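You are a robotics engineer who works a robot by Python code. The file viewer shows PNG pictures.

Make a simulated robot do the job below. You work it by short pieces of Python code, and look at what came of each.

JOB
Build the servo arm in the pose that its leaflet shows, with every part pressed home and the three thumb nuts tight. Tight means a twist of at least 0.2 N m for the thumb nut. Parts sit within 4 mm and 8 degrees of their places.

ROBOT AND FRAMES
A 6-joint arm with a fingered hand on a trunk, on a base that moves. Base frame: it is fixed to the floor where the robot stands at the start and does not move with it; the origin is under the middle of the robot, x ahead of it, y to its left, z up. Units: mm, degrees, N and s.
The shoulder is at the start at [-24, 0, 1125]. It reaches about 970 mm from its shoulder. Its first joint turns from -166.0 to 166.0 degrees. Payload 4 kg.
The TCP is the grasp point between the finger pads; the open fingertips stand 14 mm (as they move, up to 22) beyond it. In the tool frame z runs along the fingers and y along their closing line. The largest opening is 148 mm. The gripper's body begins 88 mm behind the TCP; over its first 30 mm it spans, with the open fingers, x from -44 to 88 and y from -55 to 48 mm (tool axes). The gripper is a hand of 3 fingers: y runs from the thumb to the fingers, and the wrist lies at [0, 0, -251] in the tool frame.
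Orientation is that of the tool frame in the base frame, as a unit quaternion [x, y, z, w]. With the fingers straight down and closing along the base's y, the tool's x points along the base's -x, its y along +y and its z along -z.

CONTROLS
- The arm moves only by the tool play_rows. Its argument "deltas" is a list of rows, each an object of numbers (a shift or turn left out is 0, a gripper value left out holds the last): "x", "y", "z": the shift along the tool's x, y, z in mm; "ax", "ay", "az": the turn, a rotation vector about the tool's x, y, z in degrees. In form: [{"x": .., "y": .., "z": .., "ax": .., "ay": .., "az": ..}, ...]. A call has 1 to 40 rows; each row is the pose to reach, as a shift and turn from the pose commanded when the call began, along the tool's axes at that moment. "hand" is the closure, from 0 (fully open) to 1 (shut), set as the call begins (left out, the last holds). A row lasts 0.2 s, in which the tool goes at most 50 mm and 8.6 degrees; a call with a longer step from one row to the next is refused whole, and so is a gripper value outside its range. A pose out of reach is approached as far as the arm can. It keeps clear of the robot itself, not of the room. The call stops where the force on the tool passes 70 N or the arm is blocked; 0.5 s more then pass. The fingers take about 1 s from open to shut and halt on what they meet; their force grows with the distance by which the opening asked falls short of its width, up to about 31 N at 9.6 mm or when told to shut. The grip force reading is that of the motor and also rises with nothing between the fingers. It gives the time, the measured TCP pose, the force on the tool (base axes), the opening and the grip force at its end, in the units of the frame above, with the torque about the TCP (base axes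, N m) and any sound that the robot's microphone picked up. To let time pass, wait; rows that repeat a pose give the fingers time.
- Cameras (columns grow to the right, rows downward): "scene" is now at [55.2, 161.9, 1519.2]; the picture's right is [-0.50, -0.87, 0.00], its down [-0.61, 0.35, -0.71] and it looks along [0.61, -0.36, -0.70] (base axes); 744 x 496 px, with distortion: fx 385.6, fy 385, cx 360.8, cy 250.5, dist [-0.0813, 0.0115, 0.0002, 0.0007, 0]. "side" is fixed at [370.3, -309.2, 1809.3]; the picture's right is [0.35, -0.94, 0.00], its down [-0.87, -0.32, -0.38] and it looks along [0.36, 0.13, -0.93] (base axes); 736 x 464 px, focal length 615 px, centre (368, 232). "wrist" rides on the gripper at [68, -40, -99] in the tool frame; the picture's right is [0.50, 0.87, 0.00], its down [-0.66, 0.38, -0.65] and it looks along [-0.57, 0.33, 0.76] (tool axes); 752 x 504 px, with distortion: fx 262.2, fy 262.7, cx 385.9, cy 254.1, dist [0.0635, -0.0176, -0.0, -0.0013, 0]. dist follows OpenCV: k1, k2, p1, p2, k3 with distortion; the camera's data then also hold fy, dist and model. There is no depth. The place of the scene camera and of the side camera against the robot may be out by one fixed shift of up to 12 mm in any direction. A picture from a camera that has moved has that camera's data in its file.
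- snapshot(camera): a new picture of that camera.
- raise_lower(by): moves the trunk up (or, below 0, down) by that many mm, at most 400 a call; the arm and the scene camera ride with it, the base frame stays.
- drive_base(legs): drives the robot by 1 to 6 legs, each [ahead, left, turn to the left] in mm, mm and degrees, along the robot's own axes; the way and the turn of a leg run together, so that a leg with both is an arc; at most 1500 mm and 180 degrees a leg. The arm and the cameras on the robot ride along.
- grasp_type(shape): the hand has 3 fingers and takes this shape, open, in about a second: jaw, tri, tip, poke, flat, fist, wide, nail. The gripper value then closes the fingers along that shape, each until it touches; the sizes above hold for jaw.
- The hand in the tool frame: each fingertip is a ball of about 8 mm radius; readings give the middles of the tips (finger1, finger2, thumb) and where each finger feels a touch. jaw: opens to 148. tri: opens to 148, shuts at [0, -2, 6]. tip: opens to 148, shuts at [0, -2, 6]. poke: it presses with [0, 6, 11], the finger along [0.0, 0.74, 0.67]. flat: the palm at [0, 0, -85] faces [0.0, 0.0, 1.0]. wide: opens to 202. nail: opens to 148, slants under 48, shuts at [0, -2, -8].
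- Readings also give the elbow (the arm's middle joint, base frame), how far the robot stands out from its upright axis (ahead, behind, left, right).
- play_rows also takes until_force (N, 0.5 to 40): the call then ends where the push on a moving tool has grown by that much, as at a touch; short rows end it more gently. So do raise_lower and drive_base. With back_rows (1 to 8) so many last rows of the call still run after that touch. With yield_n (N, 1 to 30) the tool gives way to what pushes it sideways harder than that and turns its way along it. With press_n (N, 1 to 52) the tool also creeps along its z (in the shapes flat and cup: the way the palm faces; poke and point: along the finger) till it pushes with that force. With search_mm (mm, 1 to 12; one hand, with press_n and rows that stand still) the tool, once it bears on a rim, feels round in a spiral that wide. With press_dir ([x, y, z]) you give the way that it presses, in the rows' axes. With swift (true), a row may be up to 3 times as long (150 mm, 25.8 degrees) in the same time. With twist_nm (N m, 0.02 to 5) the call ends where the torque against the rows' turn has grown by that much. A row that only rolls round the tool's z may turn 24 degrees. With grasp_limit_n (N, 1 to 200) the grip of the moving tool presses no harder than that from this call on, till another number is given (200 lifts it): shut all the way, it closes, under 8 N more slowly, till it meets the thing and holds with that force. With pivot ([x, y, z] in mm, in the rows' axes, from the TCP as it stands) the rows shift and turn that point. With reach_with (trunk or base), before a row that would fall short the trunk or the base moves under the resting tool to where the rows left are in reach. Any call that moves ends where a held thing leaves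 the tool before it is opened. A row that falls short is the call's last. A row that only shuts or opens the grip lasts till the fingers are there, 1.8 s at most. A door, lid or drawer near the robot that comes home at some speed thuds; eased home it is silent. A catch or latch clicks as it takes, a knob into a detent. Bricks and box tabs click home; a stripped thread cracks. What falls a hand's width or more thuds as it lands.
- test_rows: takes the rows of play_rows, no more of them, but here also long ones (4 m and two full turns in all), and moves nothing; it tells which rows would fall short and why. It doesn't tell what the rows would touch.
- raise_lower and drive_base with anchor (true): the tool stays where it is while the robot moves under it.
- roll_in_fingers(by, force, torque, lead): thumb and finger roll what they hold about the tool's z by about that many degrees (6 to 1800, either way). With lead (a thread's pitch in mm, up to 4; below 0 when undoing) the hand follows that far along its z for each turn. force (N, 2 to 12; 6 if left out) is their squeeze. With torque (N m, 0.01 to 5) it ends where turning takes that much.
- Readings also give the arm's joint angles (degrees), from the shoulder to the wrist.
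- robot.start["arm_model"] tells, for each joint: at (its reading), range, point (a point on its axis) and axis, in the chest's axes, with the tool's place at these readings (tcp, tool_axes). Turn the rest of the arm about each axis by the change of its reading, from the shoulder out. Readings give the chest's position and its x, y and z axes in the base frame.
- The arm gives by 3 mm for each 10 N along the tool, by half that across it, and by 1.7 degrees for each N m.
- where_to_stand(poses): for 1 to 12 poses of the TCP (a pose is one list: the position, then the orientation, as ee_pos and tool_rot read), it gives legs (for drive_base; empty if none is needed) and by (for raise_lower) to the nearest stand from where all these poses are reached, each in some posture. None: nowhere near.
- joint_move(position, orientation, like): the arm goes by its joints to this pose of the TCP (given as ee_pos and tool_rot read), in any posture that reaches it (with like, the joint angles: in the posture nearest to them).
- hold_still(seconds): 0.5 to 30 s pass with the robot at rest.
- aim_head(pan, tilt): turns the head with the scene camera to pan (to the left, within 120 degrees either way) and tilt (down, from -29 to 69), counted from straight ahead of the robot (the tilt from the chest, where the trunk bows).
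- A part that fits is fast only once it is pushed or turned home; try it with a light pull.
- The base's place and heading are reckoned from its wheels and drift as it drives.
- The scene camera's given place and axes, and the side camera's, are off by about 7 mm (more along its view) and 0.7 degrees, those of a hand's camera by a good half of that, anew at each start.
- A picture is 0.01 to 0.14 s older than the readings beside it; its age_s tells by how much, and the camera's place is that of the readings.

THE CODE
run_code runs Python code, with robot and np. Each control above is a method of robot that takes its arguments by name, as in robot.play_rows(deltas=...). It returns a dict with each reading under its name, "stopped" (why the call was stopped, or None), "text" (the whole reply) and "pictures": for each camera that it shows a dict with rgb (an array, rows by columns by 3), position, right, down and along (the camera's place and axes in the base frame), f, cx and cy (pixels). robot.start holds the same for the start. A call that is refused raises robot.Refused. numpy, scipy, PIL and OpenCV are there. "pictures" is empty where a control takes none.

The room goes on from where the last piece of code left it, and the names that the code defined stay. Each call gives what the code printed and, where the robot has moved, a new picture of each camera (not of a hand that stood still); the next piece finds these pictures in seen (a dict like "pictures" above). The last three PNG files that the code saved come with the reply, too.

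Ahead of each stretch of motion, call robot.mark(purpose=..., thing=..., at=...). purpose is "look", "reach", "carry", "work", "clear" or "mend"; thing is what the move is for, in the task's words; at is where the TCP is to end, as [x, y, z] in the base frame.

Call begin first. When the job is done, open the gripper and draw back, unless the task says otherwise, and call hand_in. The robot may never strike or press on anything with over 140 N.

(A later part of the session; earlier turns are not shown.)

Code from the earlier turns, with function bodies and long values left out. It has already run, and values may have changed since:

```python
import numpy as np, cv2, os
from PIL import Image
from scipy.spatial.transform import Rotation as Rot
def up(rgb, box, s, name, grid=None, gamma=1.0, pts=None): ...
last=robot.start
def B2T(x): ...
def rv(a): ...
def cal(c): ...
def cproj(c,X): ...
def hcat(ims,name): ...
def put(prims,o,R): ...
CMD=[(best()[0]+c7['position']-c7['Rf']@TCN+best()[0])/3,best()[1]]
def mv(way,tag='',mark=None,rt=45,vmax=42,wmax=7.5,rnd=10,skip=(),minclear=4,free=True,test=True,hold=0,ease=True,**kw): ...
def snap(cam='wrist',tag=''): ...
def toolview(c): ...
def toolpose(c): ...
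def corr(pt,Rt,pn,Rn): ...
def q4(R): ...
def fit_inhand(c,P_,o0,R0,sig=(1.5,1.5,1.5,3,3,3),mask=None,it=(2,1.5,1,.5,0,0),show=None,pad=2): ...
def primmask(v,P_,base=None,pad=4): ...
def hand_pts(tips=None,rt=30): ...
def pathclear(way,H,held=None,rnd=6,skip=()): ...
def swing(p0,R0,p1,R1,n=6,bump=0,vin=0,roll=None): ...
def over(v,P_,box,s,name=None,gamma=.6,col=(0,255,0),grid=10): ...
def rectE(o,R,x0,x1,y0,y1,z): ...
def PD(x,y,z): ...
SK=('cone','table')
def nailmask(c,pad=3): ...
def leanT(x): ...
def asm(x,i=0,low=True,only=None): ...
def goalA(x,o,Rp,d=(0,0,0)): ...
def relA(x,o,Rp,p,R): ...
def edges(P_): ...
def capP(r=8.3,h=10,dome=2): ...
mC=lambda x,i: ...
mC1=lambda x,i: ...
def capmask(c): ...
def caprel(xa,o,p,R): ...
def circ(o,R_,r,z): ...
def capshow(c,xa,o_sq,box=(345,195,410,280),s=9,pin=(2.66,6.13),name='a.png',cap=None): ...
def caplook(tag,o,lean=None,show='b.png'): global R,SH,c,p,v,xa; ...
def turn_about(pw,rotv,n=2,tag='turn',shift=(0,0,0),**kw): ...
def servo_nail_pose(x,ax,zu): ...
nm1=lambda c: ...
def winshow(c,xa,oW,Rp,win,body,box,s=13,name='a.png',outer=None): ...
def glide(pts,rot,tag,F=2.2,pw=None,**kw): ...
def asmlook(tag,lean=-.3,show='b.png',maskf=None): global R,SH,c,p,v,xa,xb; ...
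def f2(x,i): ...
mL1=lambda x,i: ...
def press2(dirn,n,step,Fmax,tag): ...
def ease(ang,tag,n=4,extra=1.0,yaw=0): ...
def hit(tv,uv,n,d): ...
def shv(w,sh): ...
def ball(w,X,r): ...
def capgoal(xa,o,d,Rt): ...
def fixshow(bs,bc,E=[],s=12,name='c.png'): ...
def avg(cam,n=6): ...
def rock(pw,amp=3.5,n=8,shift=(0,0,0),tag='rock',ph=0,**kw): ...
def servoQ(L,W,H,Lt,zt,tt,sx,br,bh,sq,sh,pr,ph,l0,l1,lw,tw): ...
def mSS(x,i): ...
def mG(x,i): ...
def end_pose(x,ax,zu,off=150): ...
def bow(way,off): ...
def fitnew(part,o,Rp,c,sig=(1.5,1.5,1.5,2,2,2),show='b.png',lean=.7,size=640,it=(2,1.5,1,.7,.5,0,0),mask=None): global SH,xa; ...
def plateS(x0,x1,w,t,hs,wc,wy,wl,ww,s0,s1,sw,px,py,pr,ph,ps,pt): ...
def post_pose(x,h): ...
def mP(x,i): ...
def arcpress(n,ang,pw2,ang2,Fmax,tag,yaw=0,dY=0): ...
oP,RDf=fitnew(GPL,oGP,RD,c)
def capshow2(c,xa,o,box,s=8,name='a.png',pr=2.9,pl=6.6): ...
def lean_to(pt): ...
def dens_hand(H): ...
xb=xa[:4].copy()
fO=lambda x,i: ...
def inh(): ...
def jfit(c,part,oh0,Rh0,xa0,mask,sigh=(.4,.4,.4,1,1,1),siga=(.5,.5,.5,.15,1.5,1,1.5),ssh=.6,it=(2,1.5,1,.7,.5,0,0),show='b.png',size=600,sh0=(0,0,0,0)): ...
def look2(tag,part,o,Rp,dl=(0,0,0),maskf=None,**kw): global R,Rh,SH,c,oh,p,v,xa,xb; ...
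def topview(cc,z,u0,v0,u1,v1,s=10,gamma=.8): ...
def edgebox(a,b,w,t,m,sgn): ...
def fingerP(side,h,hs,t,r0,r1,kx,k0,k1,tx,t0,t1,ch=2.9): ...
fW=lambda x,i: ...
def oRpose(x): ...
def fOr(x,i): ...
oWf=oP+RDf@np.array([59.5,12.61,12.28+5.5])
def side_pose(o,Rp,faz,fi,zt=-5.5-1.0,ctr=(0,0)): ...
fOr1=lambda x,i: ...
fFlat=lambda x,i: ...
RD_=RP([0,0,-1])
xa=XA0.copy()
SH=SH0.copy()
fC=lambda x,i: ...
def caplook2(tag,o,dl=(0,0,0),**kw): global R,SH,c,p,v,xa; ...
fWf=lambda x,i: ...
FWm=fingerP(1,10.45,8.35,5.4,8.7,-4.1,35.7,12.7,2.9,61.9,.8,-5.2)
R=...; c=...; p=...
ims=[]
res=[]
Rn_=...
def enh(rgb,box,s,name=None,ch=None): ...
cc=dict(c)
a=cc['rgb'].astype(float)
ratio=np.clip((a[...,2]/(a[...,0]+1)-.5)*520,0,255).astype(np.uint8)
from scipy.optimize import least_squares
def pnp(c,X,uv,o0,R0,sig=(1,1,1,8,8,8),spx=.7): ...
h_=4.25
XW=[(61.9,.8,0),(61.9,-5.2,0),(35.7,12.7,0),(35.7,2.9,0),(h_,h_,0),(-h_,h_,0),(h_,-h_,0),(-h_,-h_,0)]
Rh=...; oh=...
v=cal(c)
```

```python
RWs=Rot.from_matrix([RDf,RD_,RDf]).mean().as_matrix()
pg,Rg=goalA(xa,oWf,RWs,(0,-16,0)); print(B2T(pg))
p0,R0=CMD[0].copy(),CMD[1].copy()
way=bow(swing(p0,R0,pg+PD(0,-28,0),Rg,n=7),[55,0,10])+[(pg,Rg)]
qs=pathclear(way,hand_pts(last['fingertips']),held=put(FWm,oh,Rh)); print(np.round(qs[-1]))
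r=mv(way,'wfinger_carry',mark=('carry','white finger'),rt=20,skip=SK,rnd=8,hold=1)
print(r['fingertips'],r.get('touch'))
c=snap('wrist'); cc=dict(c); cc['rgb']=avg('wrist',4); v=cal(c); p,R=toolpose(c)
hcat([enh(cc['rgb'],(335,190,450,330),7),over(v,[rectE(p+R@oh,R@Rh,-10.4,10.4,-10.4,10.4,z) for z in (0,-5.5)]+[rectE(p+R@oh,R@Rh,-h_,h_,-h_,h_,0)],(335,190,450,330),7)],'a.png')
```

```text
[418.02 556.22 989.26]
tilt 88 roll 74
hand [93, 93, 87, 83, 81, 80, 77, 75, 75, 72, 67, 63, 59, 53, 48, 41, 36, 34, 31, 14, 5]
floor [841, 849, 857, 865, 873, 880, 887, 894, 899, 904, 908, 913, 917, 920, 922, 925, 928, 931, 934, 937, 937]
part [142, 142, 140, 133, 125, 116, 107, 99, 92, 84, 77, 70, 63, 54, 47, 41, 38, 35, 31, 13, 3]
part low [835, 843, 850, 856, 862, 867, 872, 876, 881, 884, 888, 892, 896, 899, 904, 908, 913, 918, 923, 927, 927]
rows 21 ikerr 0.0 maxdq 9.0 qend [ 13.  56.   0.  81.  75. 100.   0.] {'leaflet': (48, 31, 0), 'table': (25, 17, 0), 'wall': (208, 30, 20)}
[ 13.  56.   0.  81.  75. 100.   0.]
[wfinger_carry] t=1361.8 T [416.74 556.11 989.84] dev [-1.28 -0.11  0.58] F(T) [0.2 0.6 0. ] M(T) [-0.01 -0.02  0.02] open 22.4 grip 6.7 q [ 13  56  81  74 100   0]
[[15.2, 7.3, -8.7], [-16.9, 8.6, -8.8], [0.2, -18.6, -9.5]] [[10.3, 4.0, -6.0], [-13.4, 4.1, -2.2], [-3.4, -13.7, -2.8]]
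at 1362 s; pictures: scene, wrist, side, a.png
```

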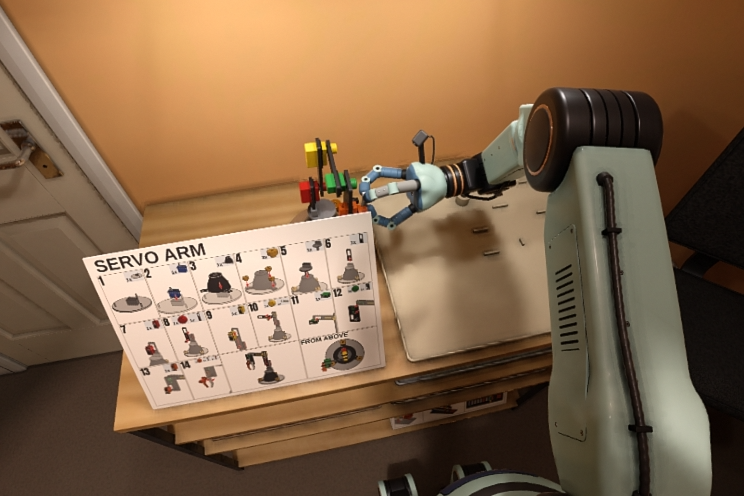

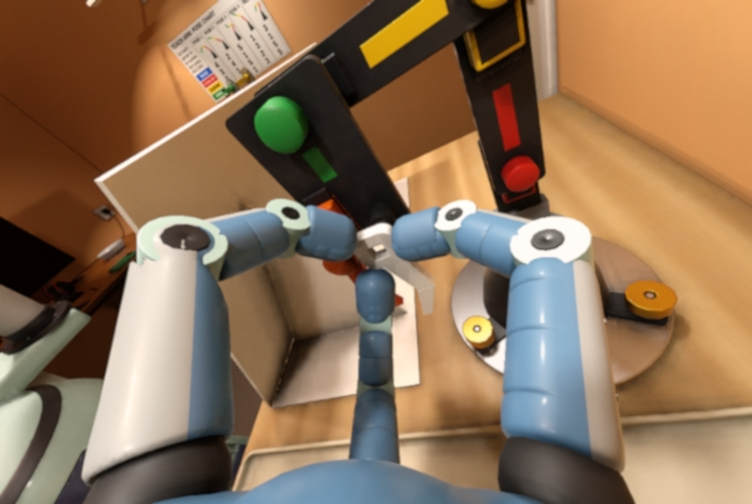

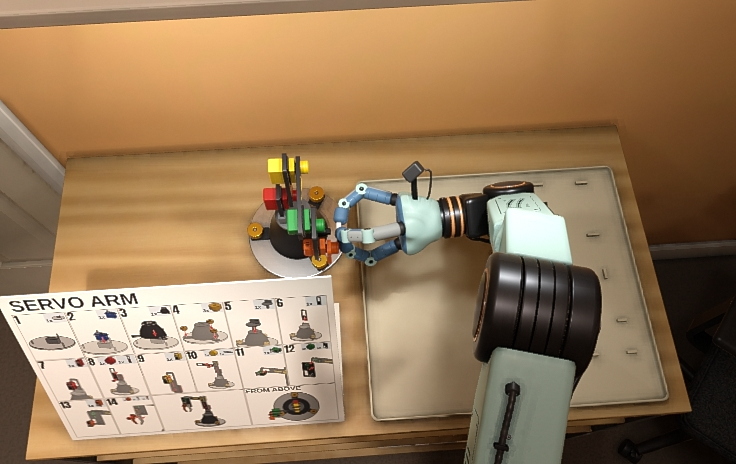

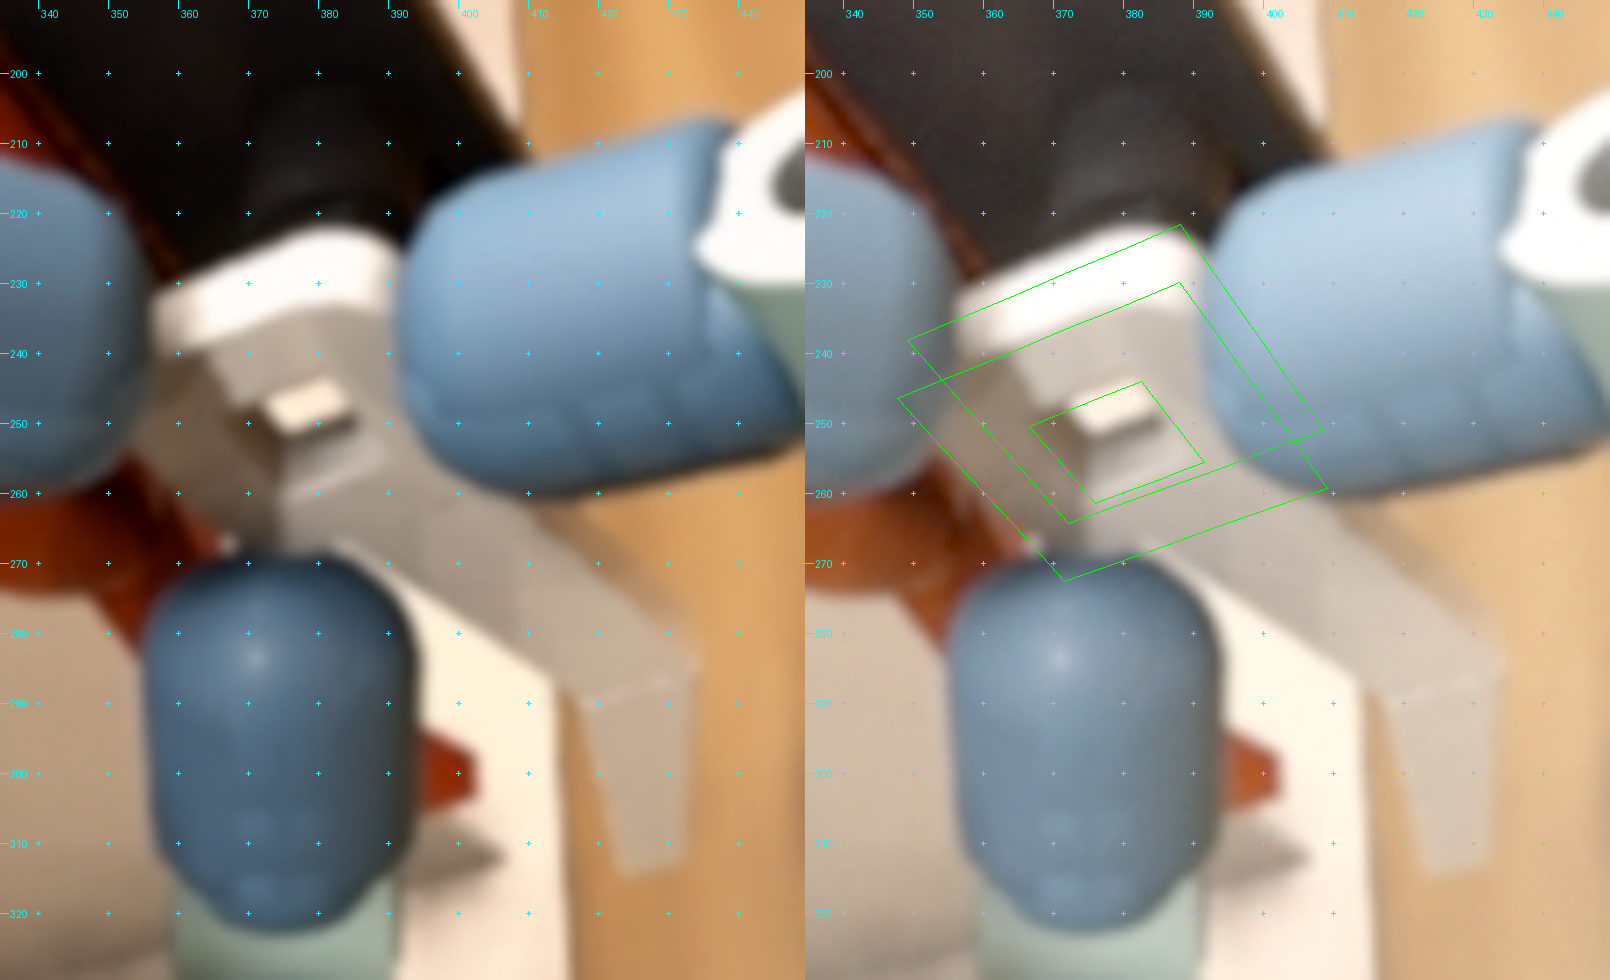

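```python
h_=4.15
XW=[(61.9,.8,0),(61.9,-5.2,0),(35.7,12.7,0),(35.7,2.9,0),(h_,h_,0),(-h_,h_,0),(h_,-h_,0),(-h_,-h_,0)]
oh,Rh=pnp(c,XW,[(432.3,313),(423,315.2),(434.7,284.8),(417.2,290.5),(389.5,255),(381,243.5),(374.9,260.7),(367,249.8)],oh,Rh,sig=(.7,.7,.7,4,4,4)); inh()
xa[4:7]=[1.2,-2.25,-.4]
e,a=look2('wfinger_pre',FWm,oWf,RWs,sigh=(.4,.4,.4,1.5,.7,.7),it=(1.5,1,.7,.5,0,0)); inh(); print(xa.round(2))
oPs=oP+RDf@np.array([59.5,12.61,18.74])
def postshow(box=(345,195,415,275),s=10,name='a.png'):
    oo,R_=leanT(xa); v=cal(c)
    E=[rectE(p+R@oh,R@Rh,-4.2,4.2,-4.2,4.2,z) for z in (0,-5.5)]; E2=[rectE(oo+R_@oPs,R_@RWs,-3.8,3.8,-3.8,3.8,z) for z in (0,-6.46)]+[circ(oo+R_@oPs,R_@RWs,6.53,z) for z in (-6.46,-18.74)]
    hcat([over(v,E,box,s,gamma=.45),over(v,E2,box,s,gamma=.45,col=(255,0,255))],name)
postshow()
fixshow((305,205,360,270),(340,175,390,225),s=12)
```

```text
pnp [-0.02  0.34 -5.81  0.97  0.77  1.13] +- [0.4  0.26 0.52 1.53 0.39 0.33] rms 0.49699999999999994
[-0.02  0.34 -5.81] TCP in part [ 0.2  -0.6  -5.78] yaw 119.3 [-6.4  2.1]
tips in part frame [[-1.6, 16.8, 1.4], [15.2, -10.3, 5.2], [-16.9, -8.9, 2.9]] touch [[-1.9, 10.8, -0.8], [10.1, -10.0, -2.0], [-10.3, -10.1, -3.1]]
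fit [  0.53  -0.23  -5.57  -0.46   0.58   0.25 346.61 636.99 810.12  89.29   1.02  -2.21  -0.28  -0.79  -0.18  -0.86   0.11] 
   +- [0.11 0.06 0.15 0.28 0.35 0.13 0.04 0.03 0.02 0.05 0.02 0.01 0.05 0.08 0.11 0.1  0.15] res [9.8, 22.1, 22.7] last step 0.19
part minus seat (XYZ) [ -0.35 -14.49   2.12] turn [ 0.9 -1.1 -1.9]
[ 0.53 -0.23 -5.57] TCP in part [ 0.93 -0.86 -5.45] yaw 119.5 [-7.   1.6]
tips in part frame [[-0.9, 16.7, 1.5], [15.9, -10.4, 5.6], [-16.1, -9.1, 3.4]] touch [[-1.2, 10.6, -0.6], [10.9, -10.2, -1.5], [-9.5, -10.3, -2.7]]
[346.61 636.99 810.12  89.29   1.02  -2.21  -0.28]
at 1362 s; pictures: b.png, a.png, c.png
```

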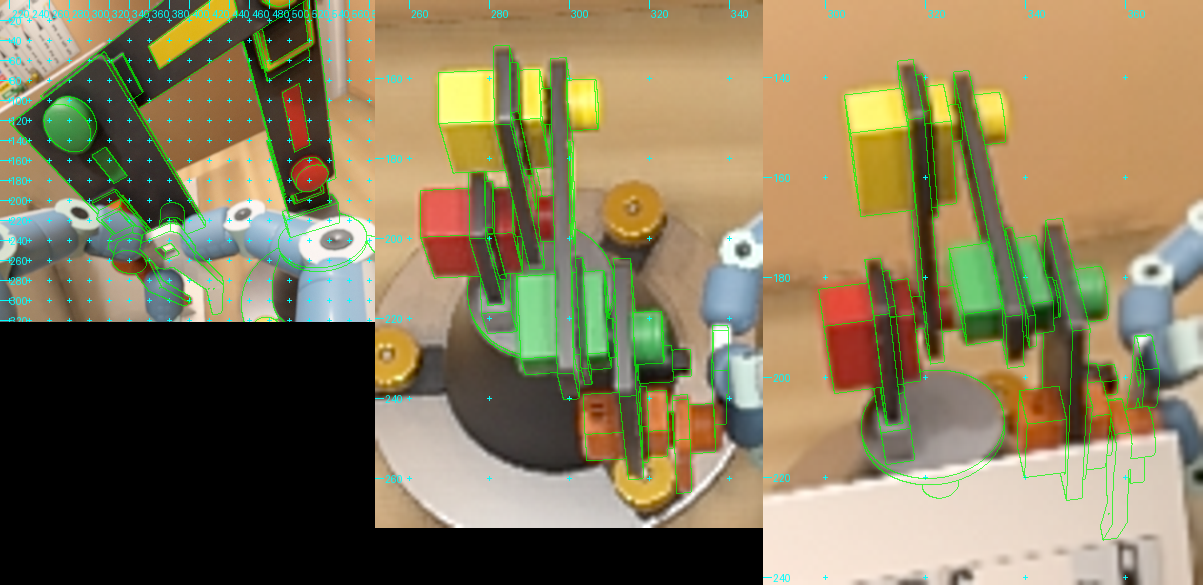

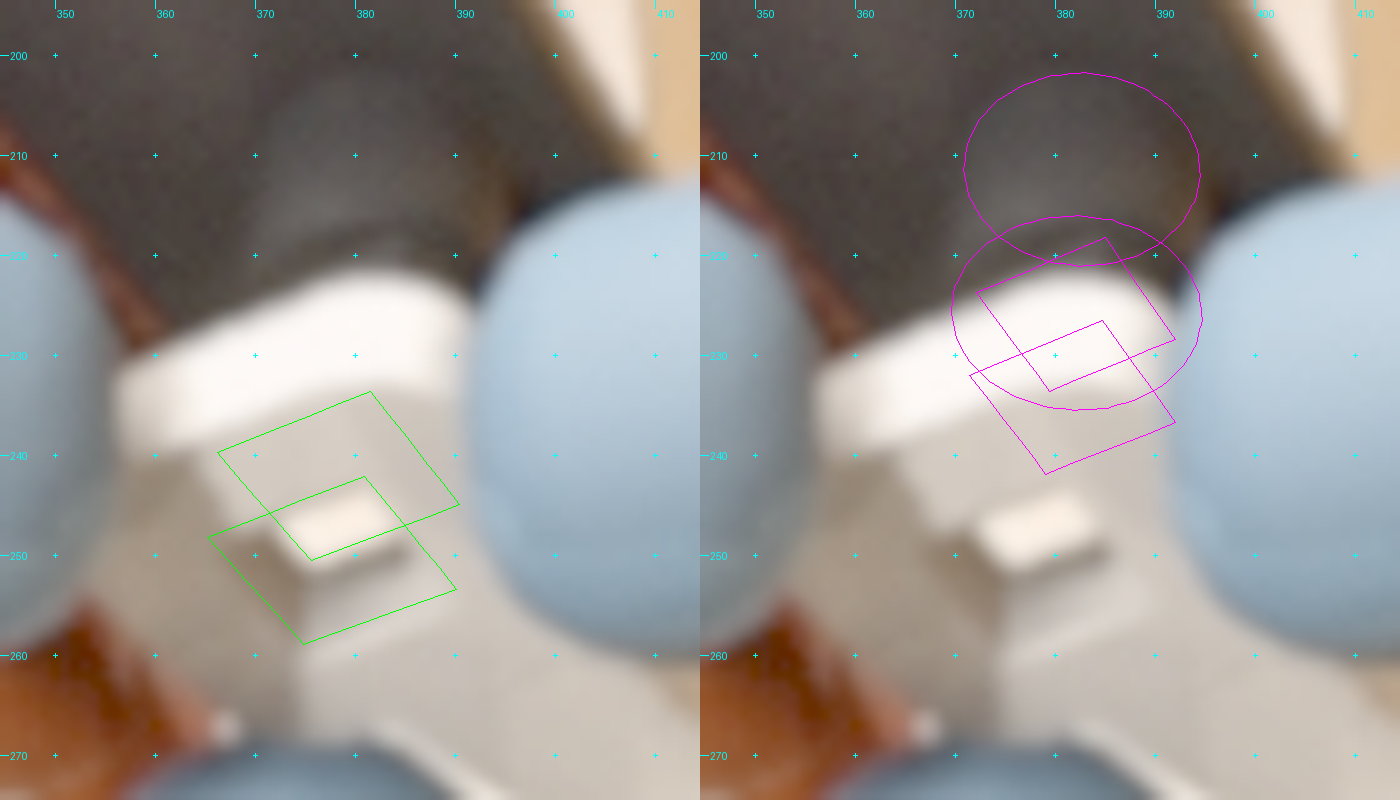

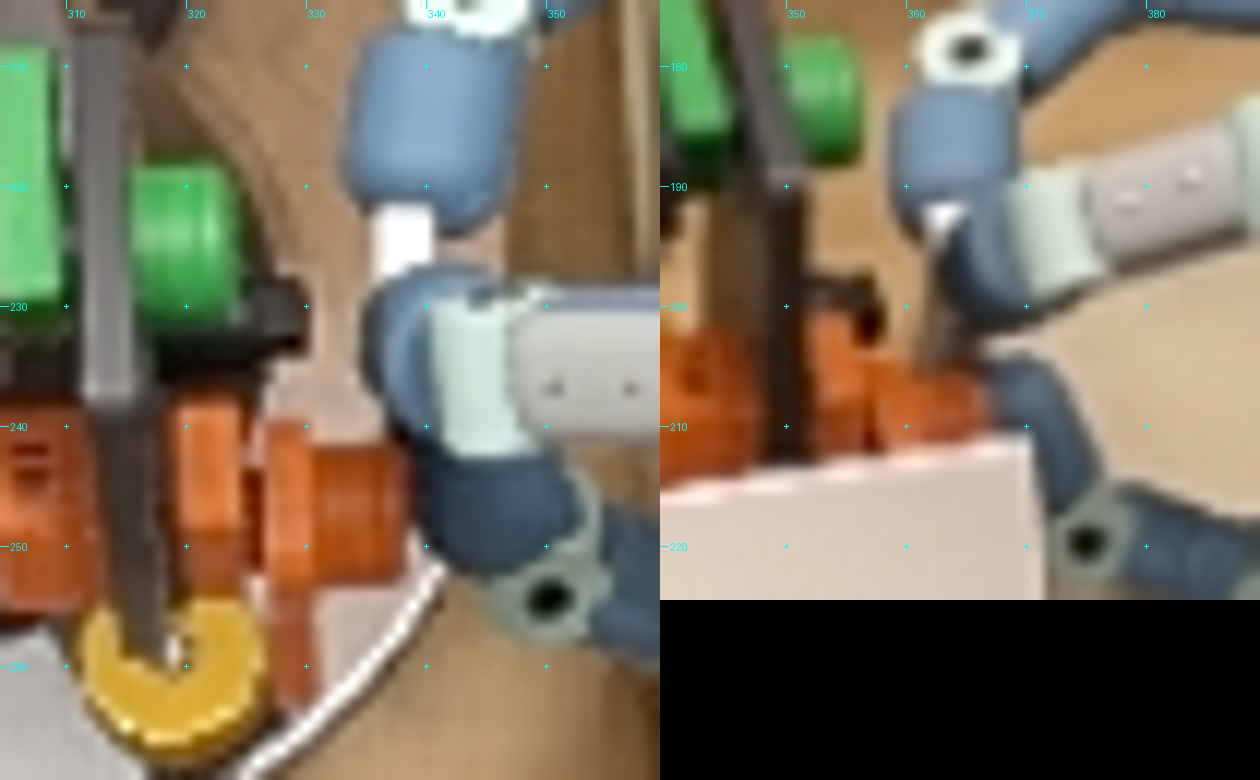

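```python
UVW=[(432.3,313),(423,315.2),(434.7,284.8),(417.2,290.5),(389.5,255),(381,243.5),(374.9,260.7),(367,249.8)]
oh,Rh=pnp(c,XW,UVW,np.array([.2,.2,-6.1]),Rh,sig=(.4,.4,.3,2,2,2)); inh()
e,a=relA(xa,oWf,RWs,p,R)
pt,Rt=goalA(xa,oWf,RWs,(0,-8.0,0)); pc,Rc=corr(pt,Rt,p,R)
r=mv([(pc+PD(0,-3.5,0),Rc),(pc,Rc)],'wfinger_near',mark=('carry','white finger'),rt=20,skip=SK,rnd=1.5,vmax=3,wmax=2,hold=1,until_force=2.2)
print(r['fingertips'],r.get('touch'))
def wlook(tag,dl=(0,0,0)):
    global c,v,p,R,xa,SH,xb
    c=snap('wrist',tag); v=cal(c); p,R=toolpose(c)
    mk=primmask(v,put(FWm,p+R@oh,R@Rh),nailmask(c,2),3); x0=xa.copy(); x0[4:7]+=dl
    _,_,xa,SH=jfit(c,None,oh,Rh,x0,mk,sh0=SH); xb=xa[:4].copy()
    return relA(xa,oWf,RWs,p,R)
e,a=wlook('wfinger_near'); print(xa.round(2))
postshow()
fixshow((305,205,360,270),(340,175,390,225),s=12)
```

```text
pnp [ 0.2   0.19 -6.1  -0.35  0.23  0.14] +- [0.23 0.18 0.26 1.27 0.33 0.3 ] rms 0.49699999999999994
[ 0.2   0.19 -6.1 ] TCP in part [ 0.48 -0.79 -6.03] yaw 119.3 [-6.8  2. ]
tips in part frame [[-1.4, 16.7, 1.1], [15.4, -10.4, 5.0], [-16.6, -9.0, 2.7]] touch [[-1.6, 10.6, -1.2], [10.4, -10.2, -2.1], [-10.0, -10.3, -3.3]]
part minus seat (XYZ) [ -0.39 -15.05   1.63] turn [ 1.1 -1.3 -1.5]
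[wfinger_near] t=1363.1 T [410.46 554.83 988.25] dev [-0.13 -1.77  0.41] F(T) [-0.6 -0.2  0. ] M(T) [ 0.01  0.03 -0.02] open 22.6 grip 7.3 q [ 12  56  80  73 100   2]
[[15.2, 8.0, -9.1], [-16.9, 8.6, -8.8], [0.2, -18.6, -9.5]] [[10.1, 4.2, -6.0], [-12.4, 4.3, -2.1], [-2.4, -13.5, -3.0]]
fit [  0.2    0.19  -6.1    0.     0.     0.   347.1  636.65 810.26  89.62   1.19  -2.16  -0.75  -1.54  -0.48  -1.49   0.19] 
   +- [0.   0.   0.   0.   0.   0.   0.04 0.02 0.02 0.05 0.02 0.01 0.05 0.08 0.11 0.1  0.16] res [9.5, 21.2, 22.9] last step 0.05
part minus seat (XYZ) [-0.58 -8.5  -0.26] turn [-0.1 -0.2  0. ]
[347.1  636.65 810.26  89.62   1.19  -2.16  -0.75]
at 1363 s; pictures: scene, wrist, side, b.png, a.png, c.png
```

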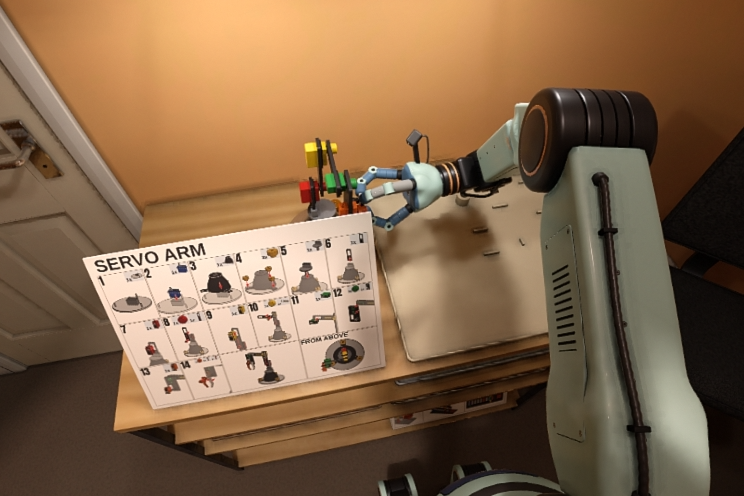

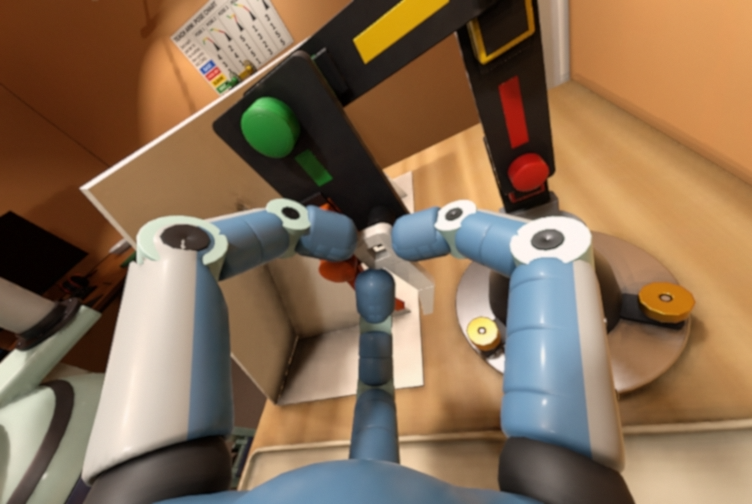

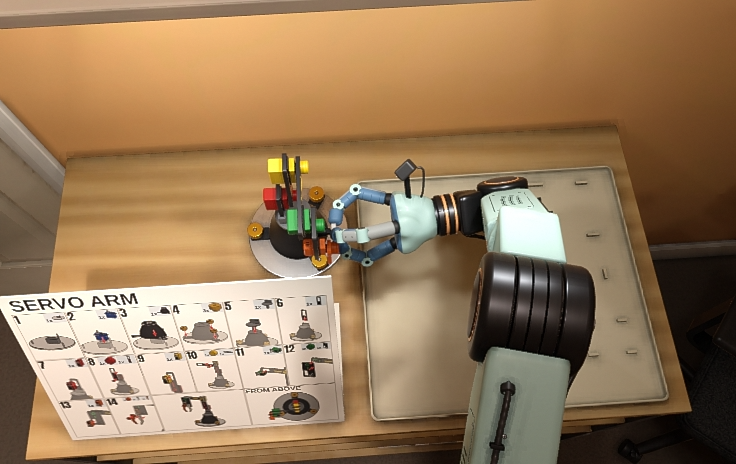

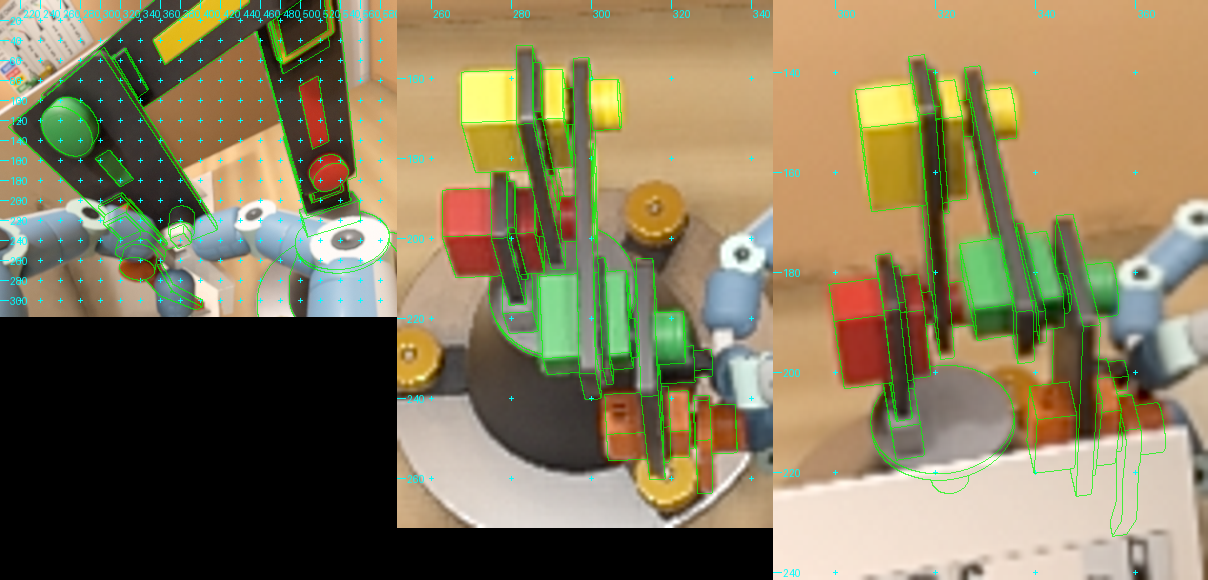

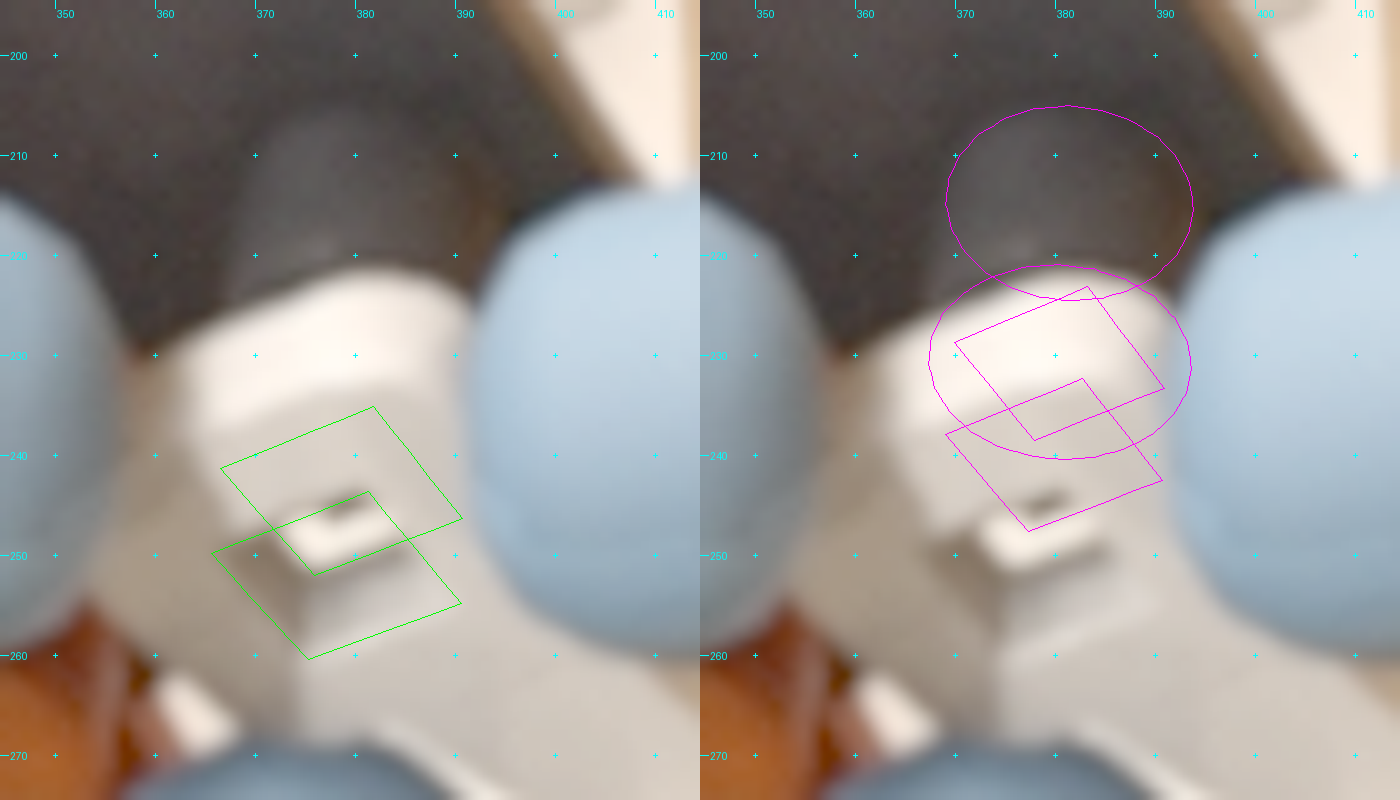

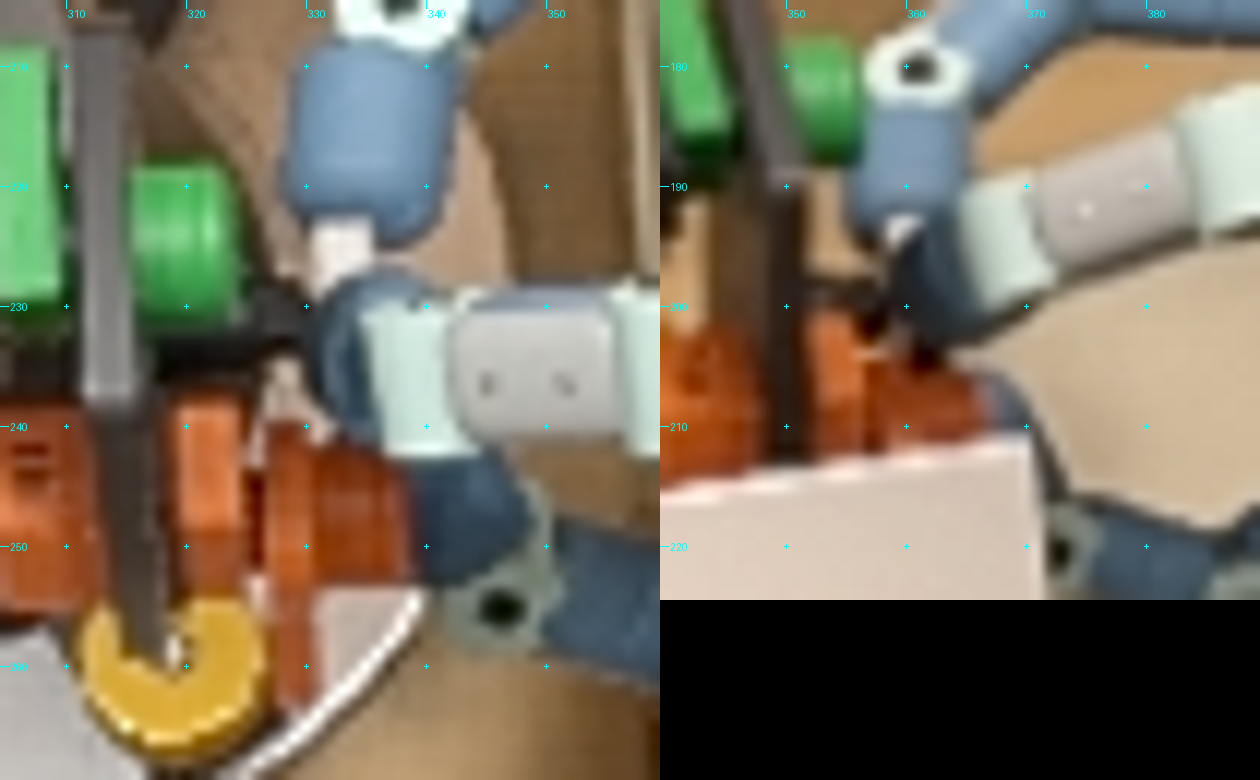

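```python
r=glide([(.7,.2,.2),(.85,.8,.25),(.85,2,.25),(.85,3.5,.3),(.8,5,.3)],(0,0,0),'wfinger_on',F=2.3)
e,a=wlook('wfinger_on',dl=(-.4,0,-.2)); print(xa.round(2))
postshow()
fixshow((300,205,355,270),(335,175,385,225),s=12)
```

```text
[wfinger_on] t=1364.5 T [406.62 557.38 988.28] dev [1.07 0.48 0.02] F(T) [ 1.  -1.1  0.5] M(T) [-0.02  0.01 -0.03] open 22.0 grip 4.9 q [11 56 80 74 99  2]
   went (plate XYZ) [2.5 3.9 0. ] [[15.6, 8.0, -8.2], [-16.3, 8.3, -9.1], [0.2, -18.6, -9.5]] [[10.8, 4.4, -5.6], [-12.6, 5.1, -2.3], [-1.9, -13.9, -2.4]]
fit [  0.2    0.19  -6.1    0.     0.     0.   346.83 637.8  809.83  89.72  -0.31  -2.23  -1.85  -1.25   0.2   -1.47   0.45] 
   +- [0.   0.   0.   0.   0.   0.   0.04 0.02 0.02 0.05 0.02 0.01 0.05 0.08 0.11 0.1  0.16] res [10.4, 21.5, 23.3] last step 0.05
part minus seat (XYZ) [ 1.85 -7.97 -2.06] turn [ 1.4 -0.1  0.9]
[346.83 637.8  809.83  89.72  -0.31  -2.23  -1.85]
at 1364 s; pictures: scene, wrist, side, b.png, a.png, c.png
```

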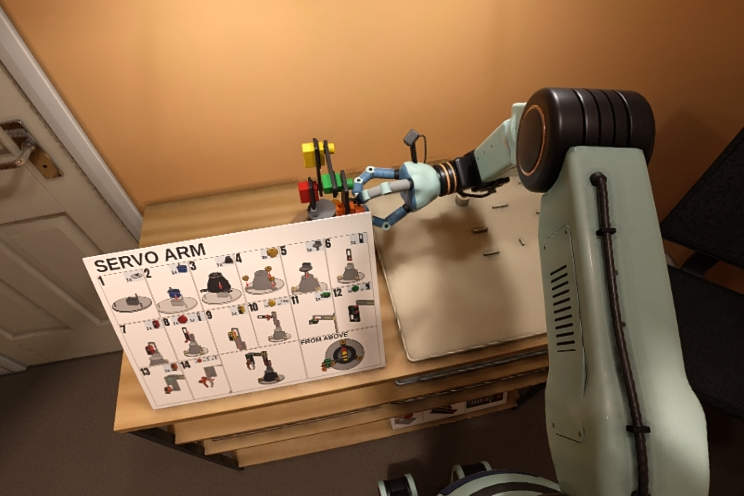

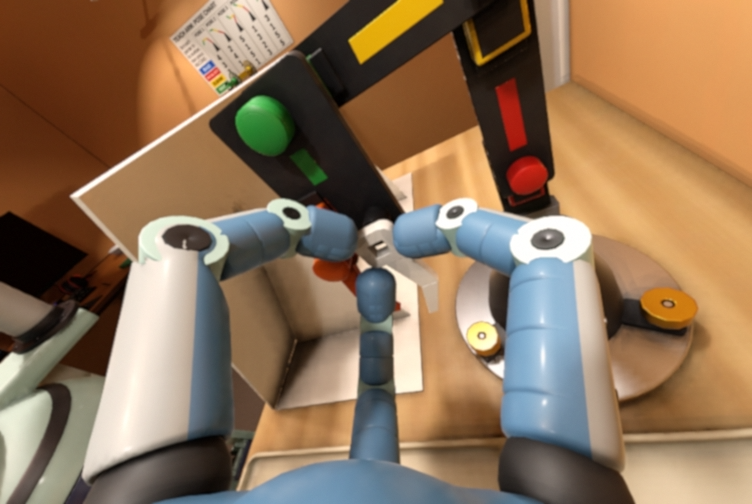

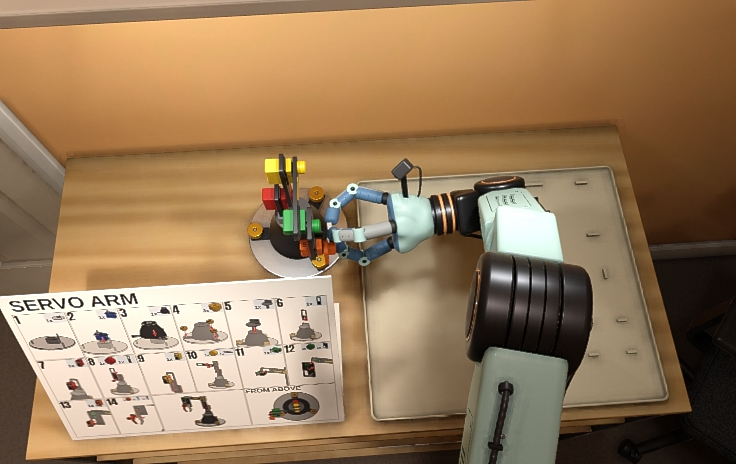

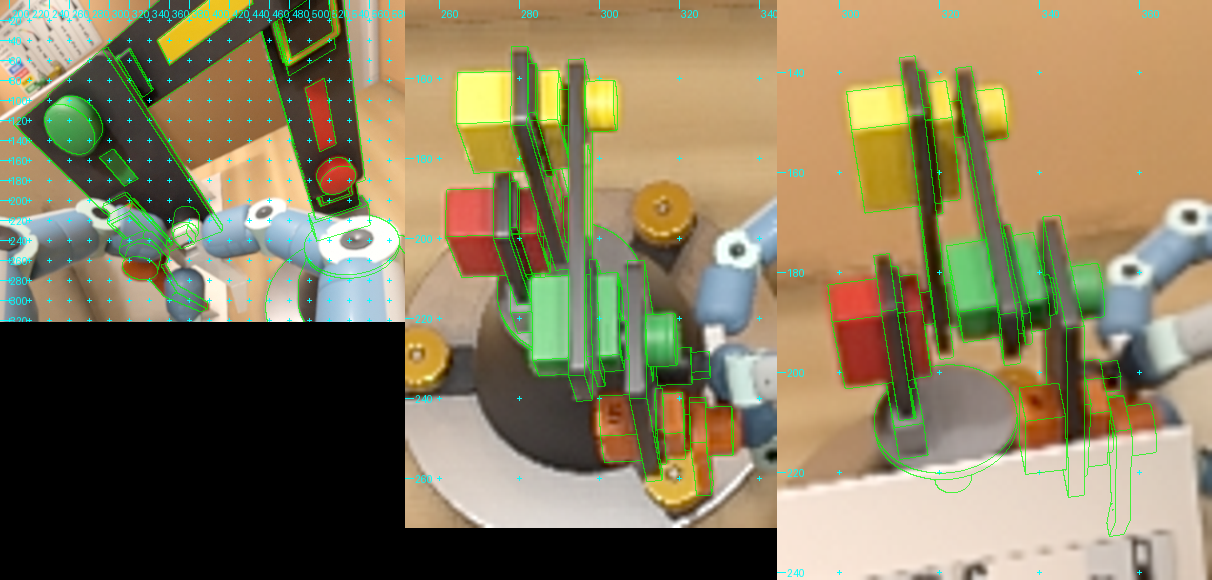

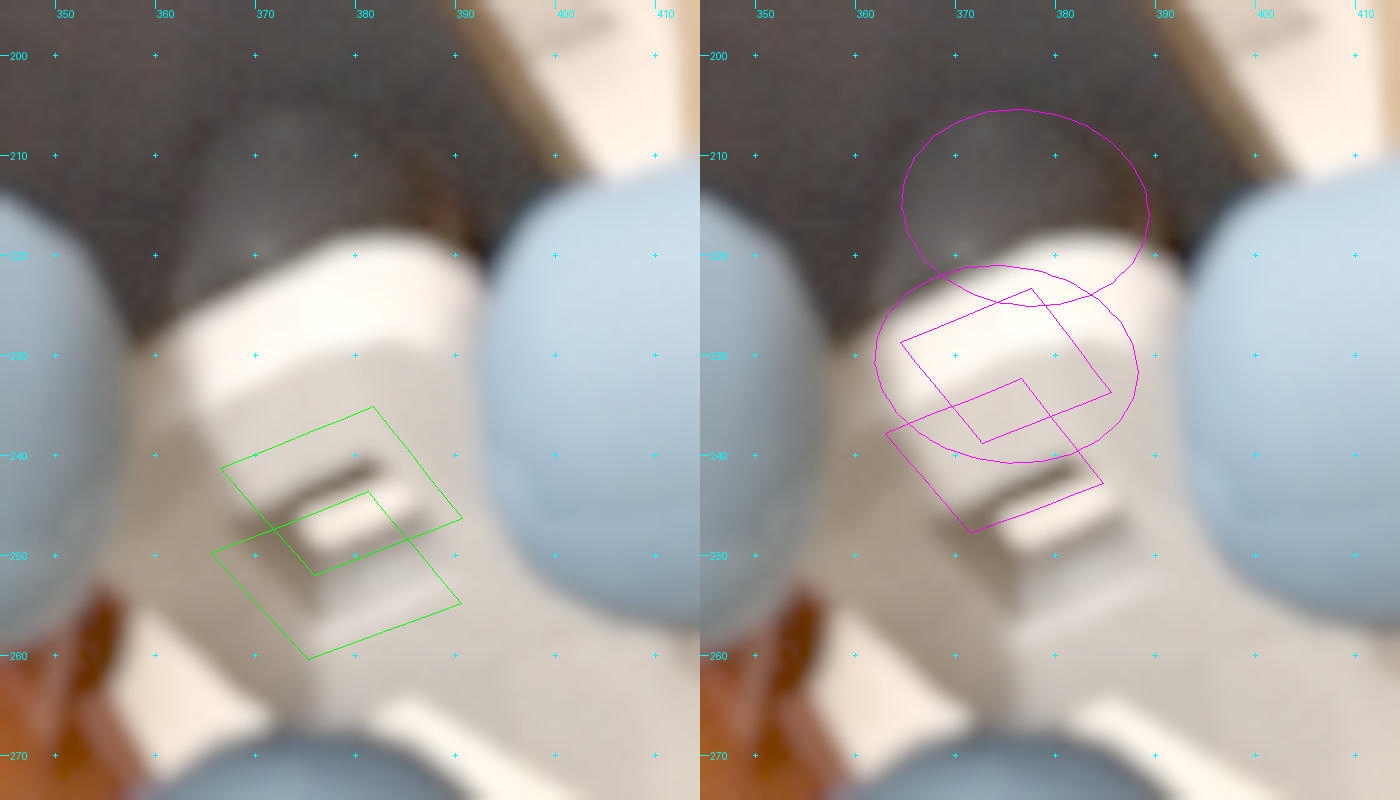

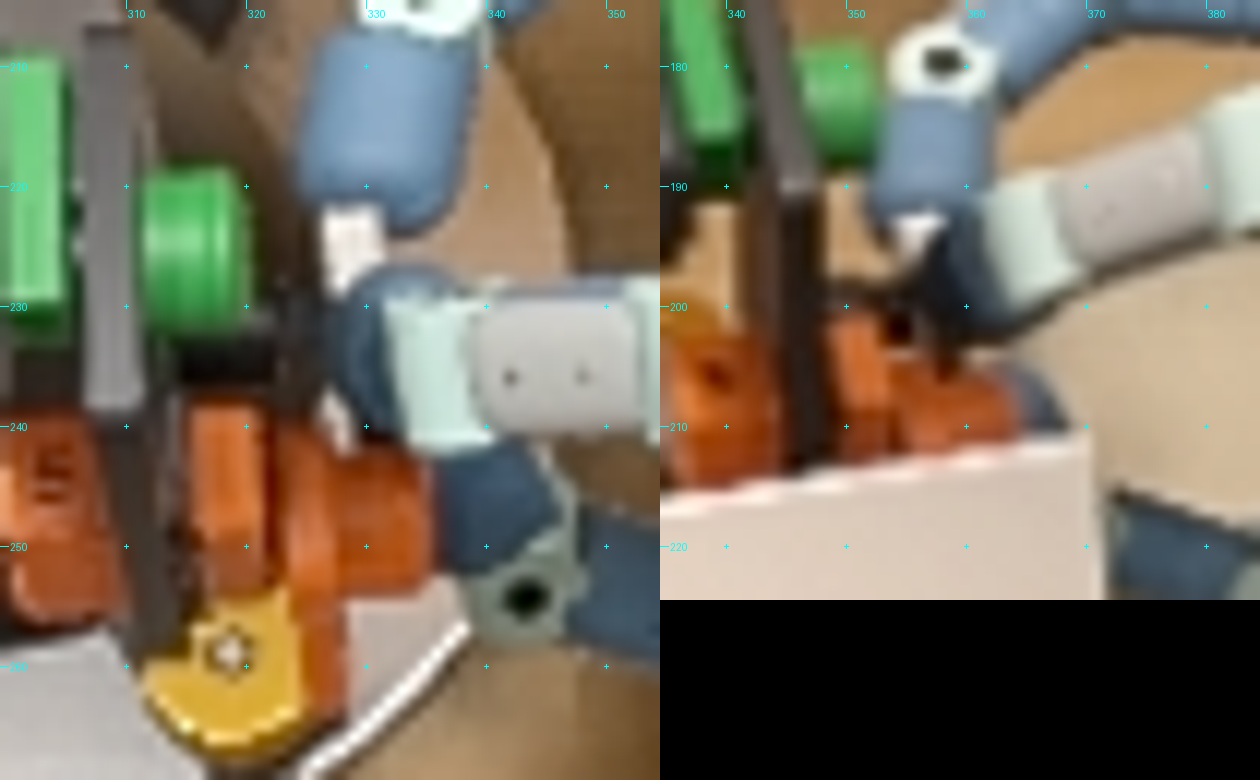

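```python
import inspect
c=snap('wrist','w'); im=avg('wrist',8)
enh(im,(345,215,455,325),9,'a.png')
enh(im,(355,228,405,272),20,'b.png')
from PIL import Image
Image.fromarray(im).resize((1504,1008)).save('c.png')
print(last.keys()); print(last['wrist_force'],last['fingertips'],last.get('touch'))
```

```text
dict_keys(['stopped', 'text', 'time_s', 'ee_pos', 'tool_rot', 'wrist_force', 'torque', 'opening', 'grip_force', 'shape', 'fingertips', 'touch', 'joint angles', 'elbow', "joints allow a turn about the tool's z of", 'trunk travel left (down, up)', 'robot x, y, heading', 'stands out', 'chest position', 'chest axes', 'head pan, tilt', 'stops so far', 'pictures', 'tag'])
[-0.6, -1.4, 0.5] [[15.6, 8.0, -8.2], [-16.3, 8.3, -9.1], [0.2, -18.6, -9.5]] [[10.8, 4.4, -5.6], [-12.6, 5.1, -2.3], [-1.9, -13.9, -2.4]]
at 1364 s; pictures: a.png, b.png, c.png
```

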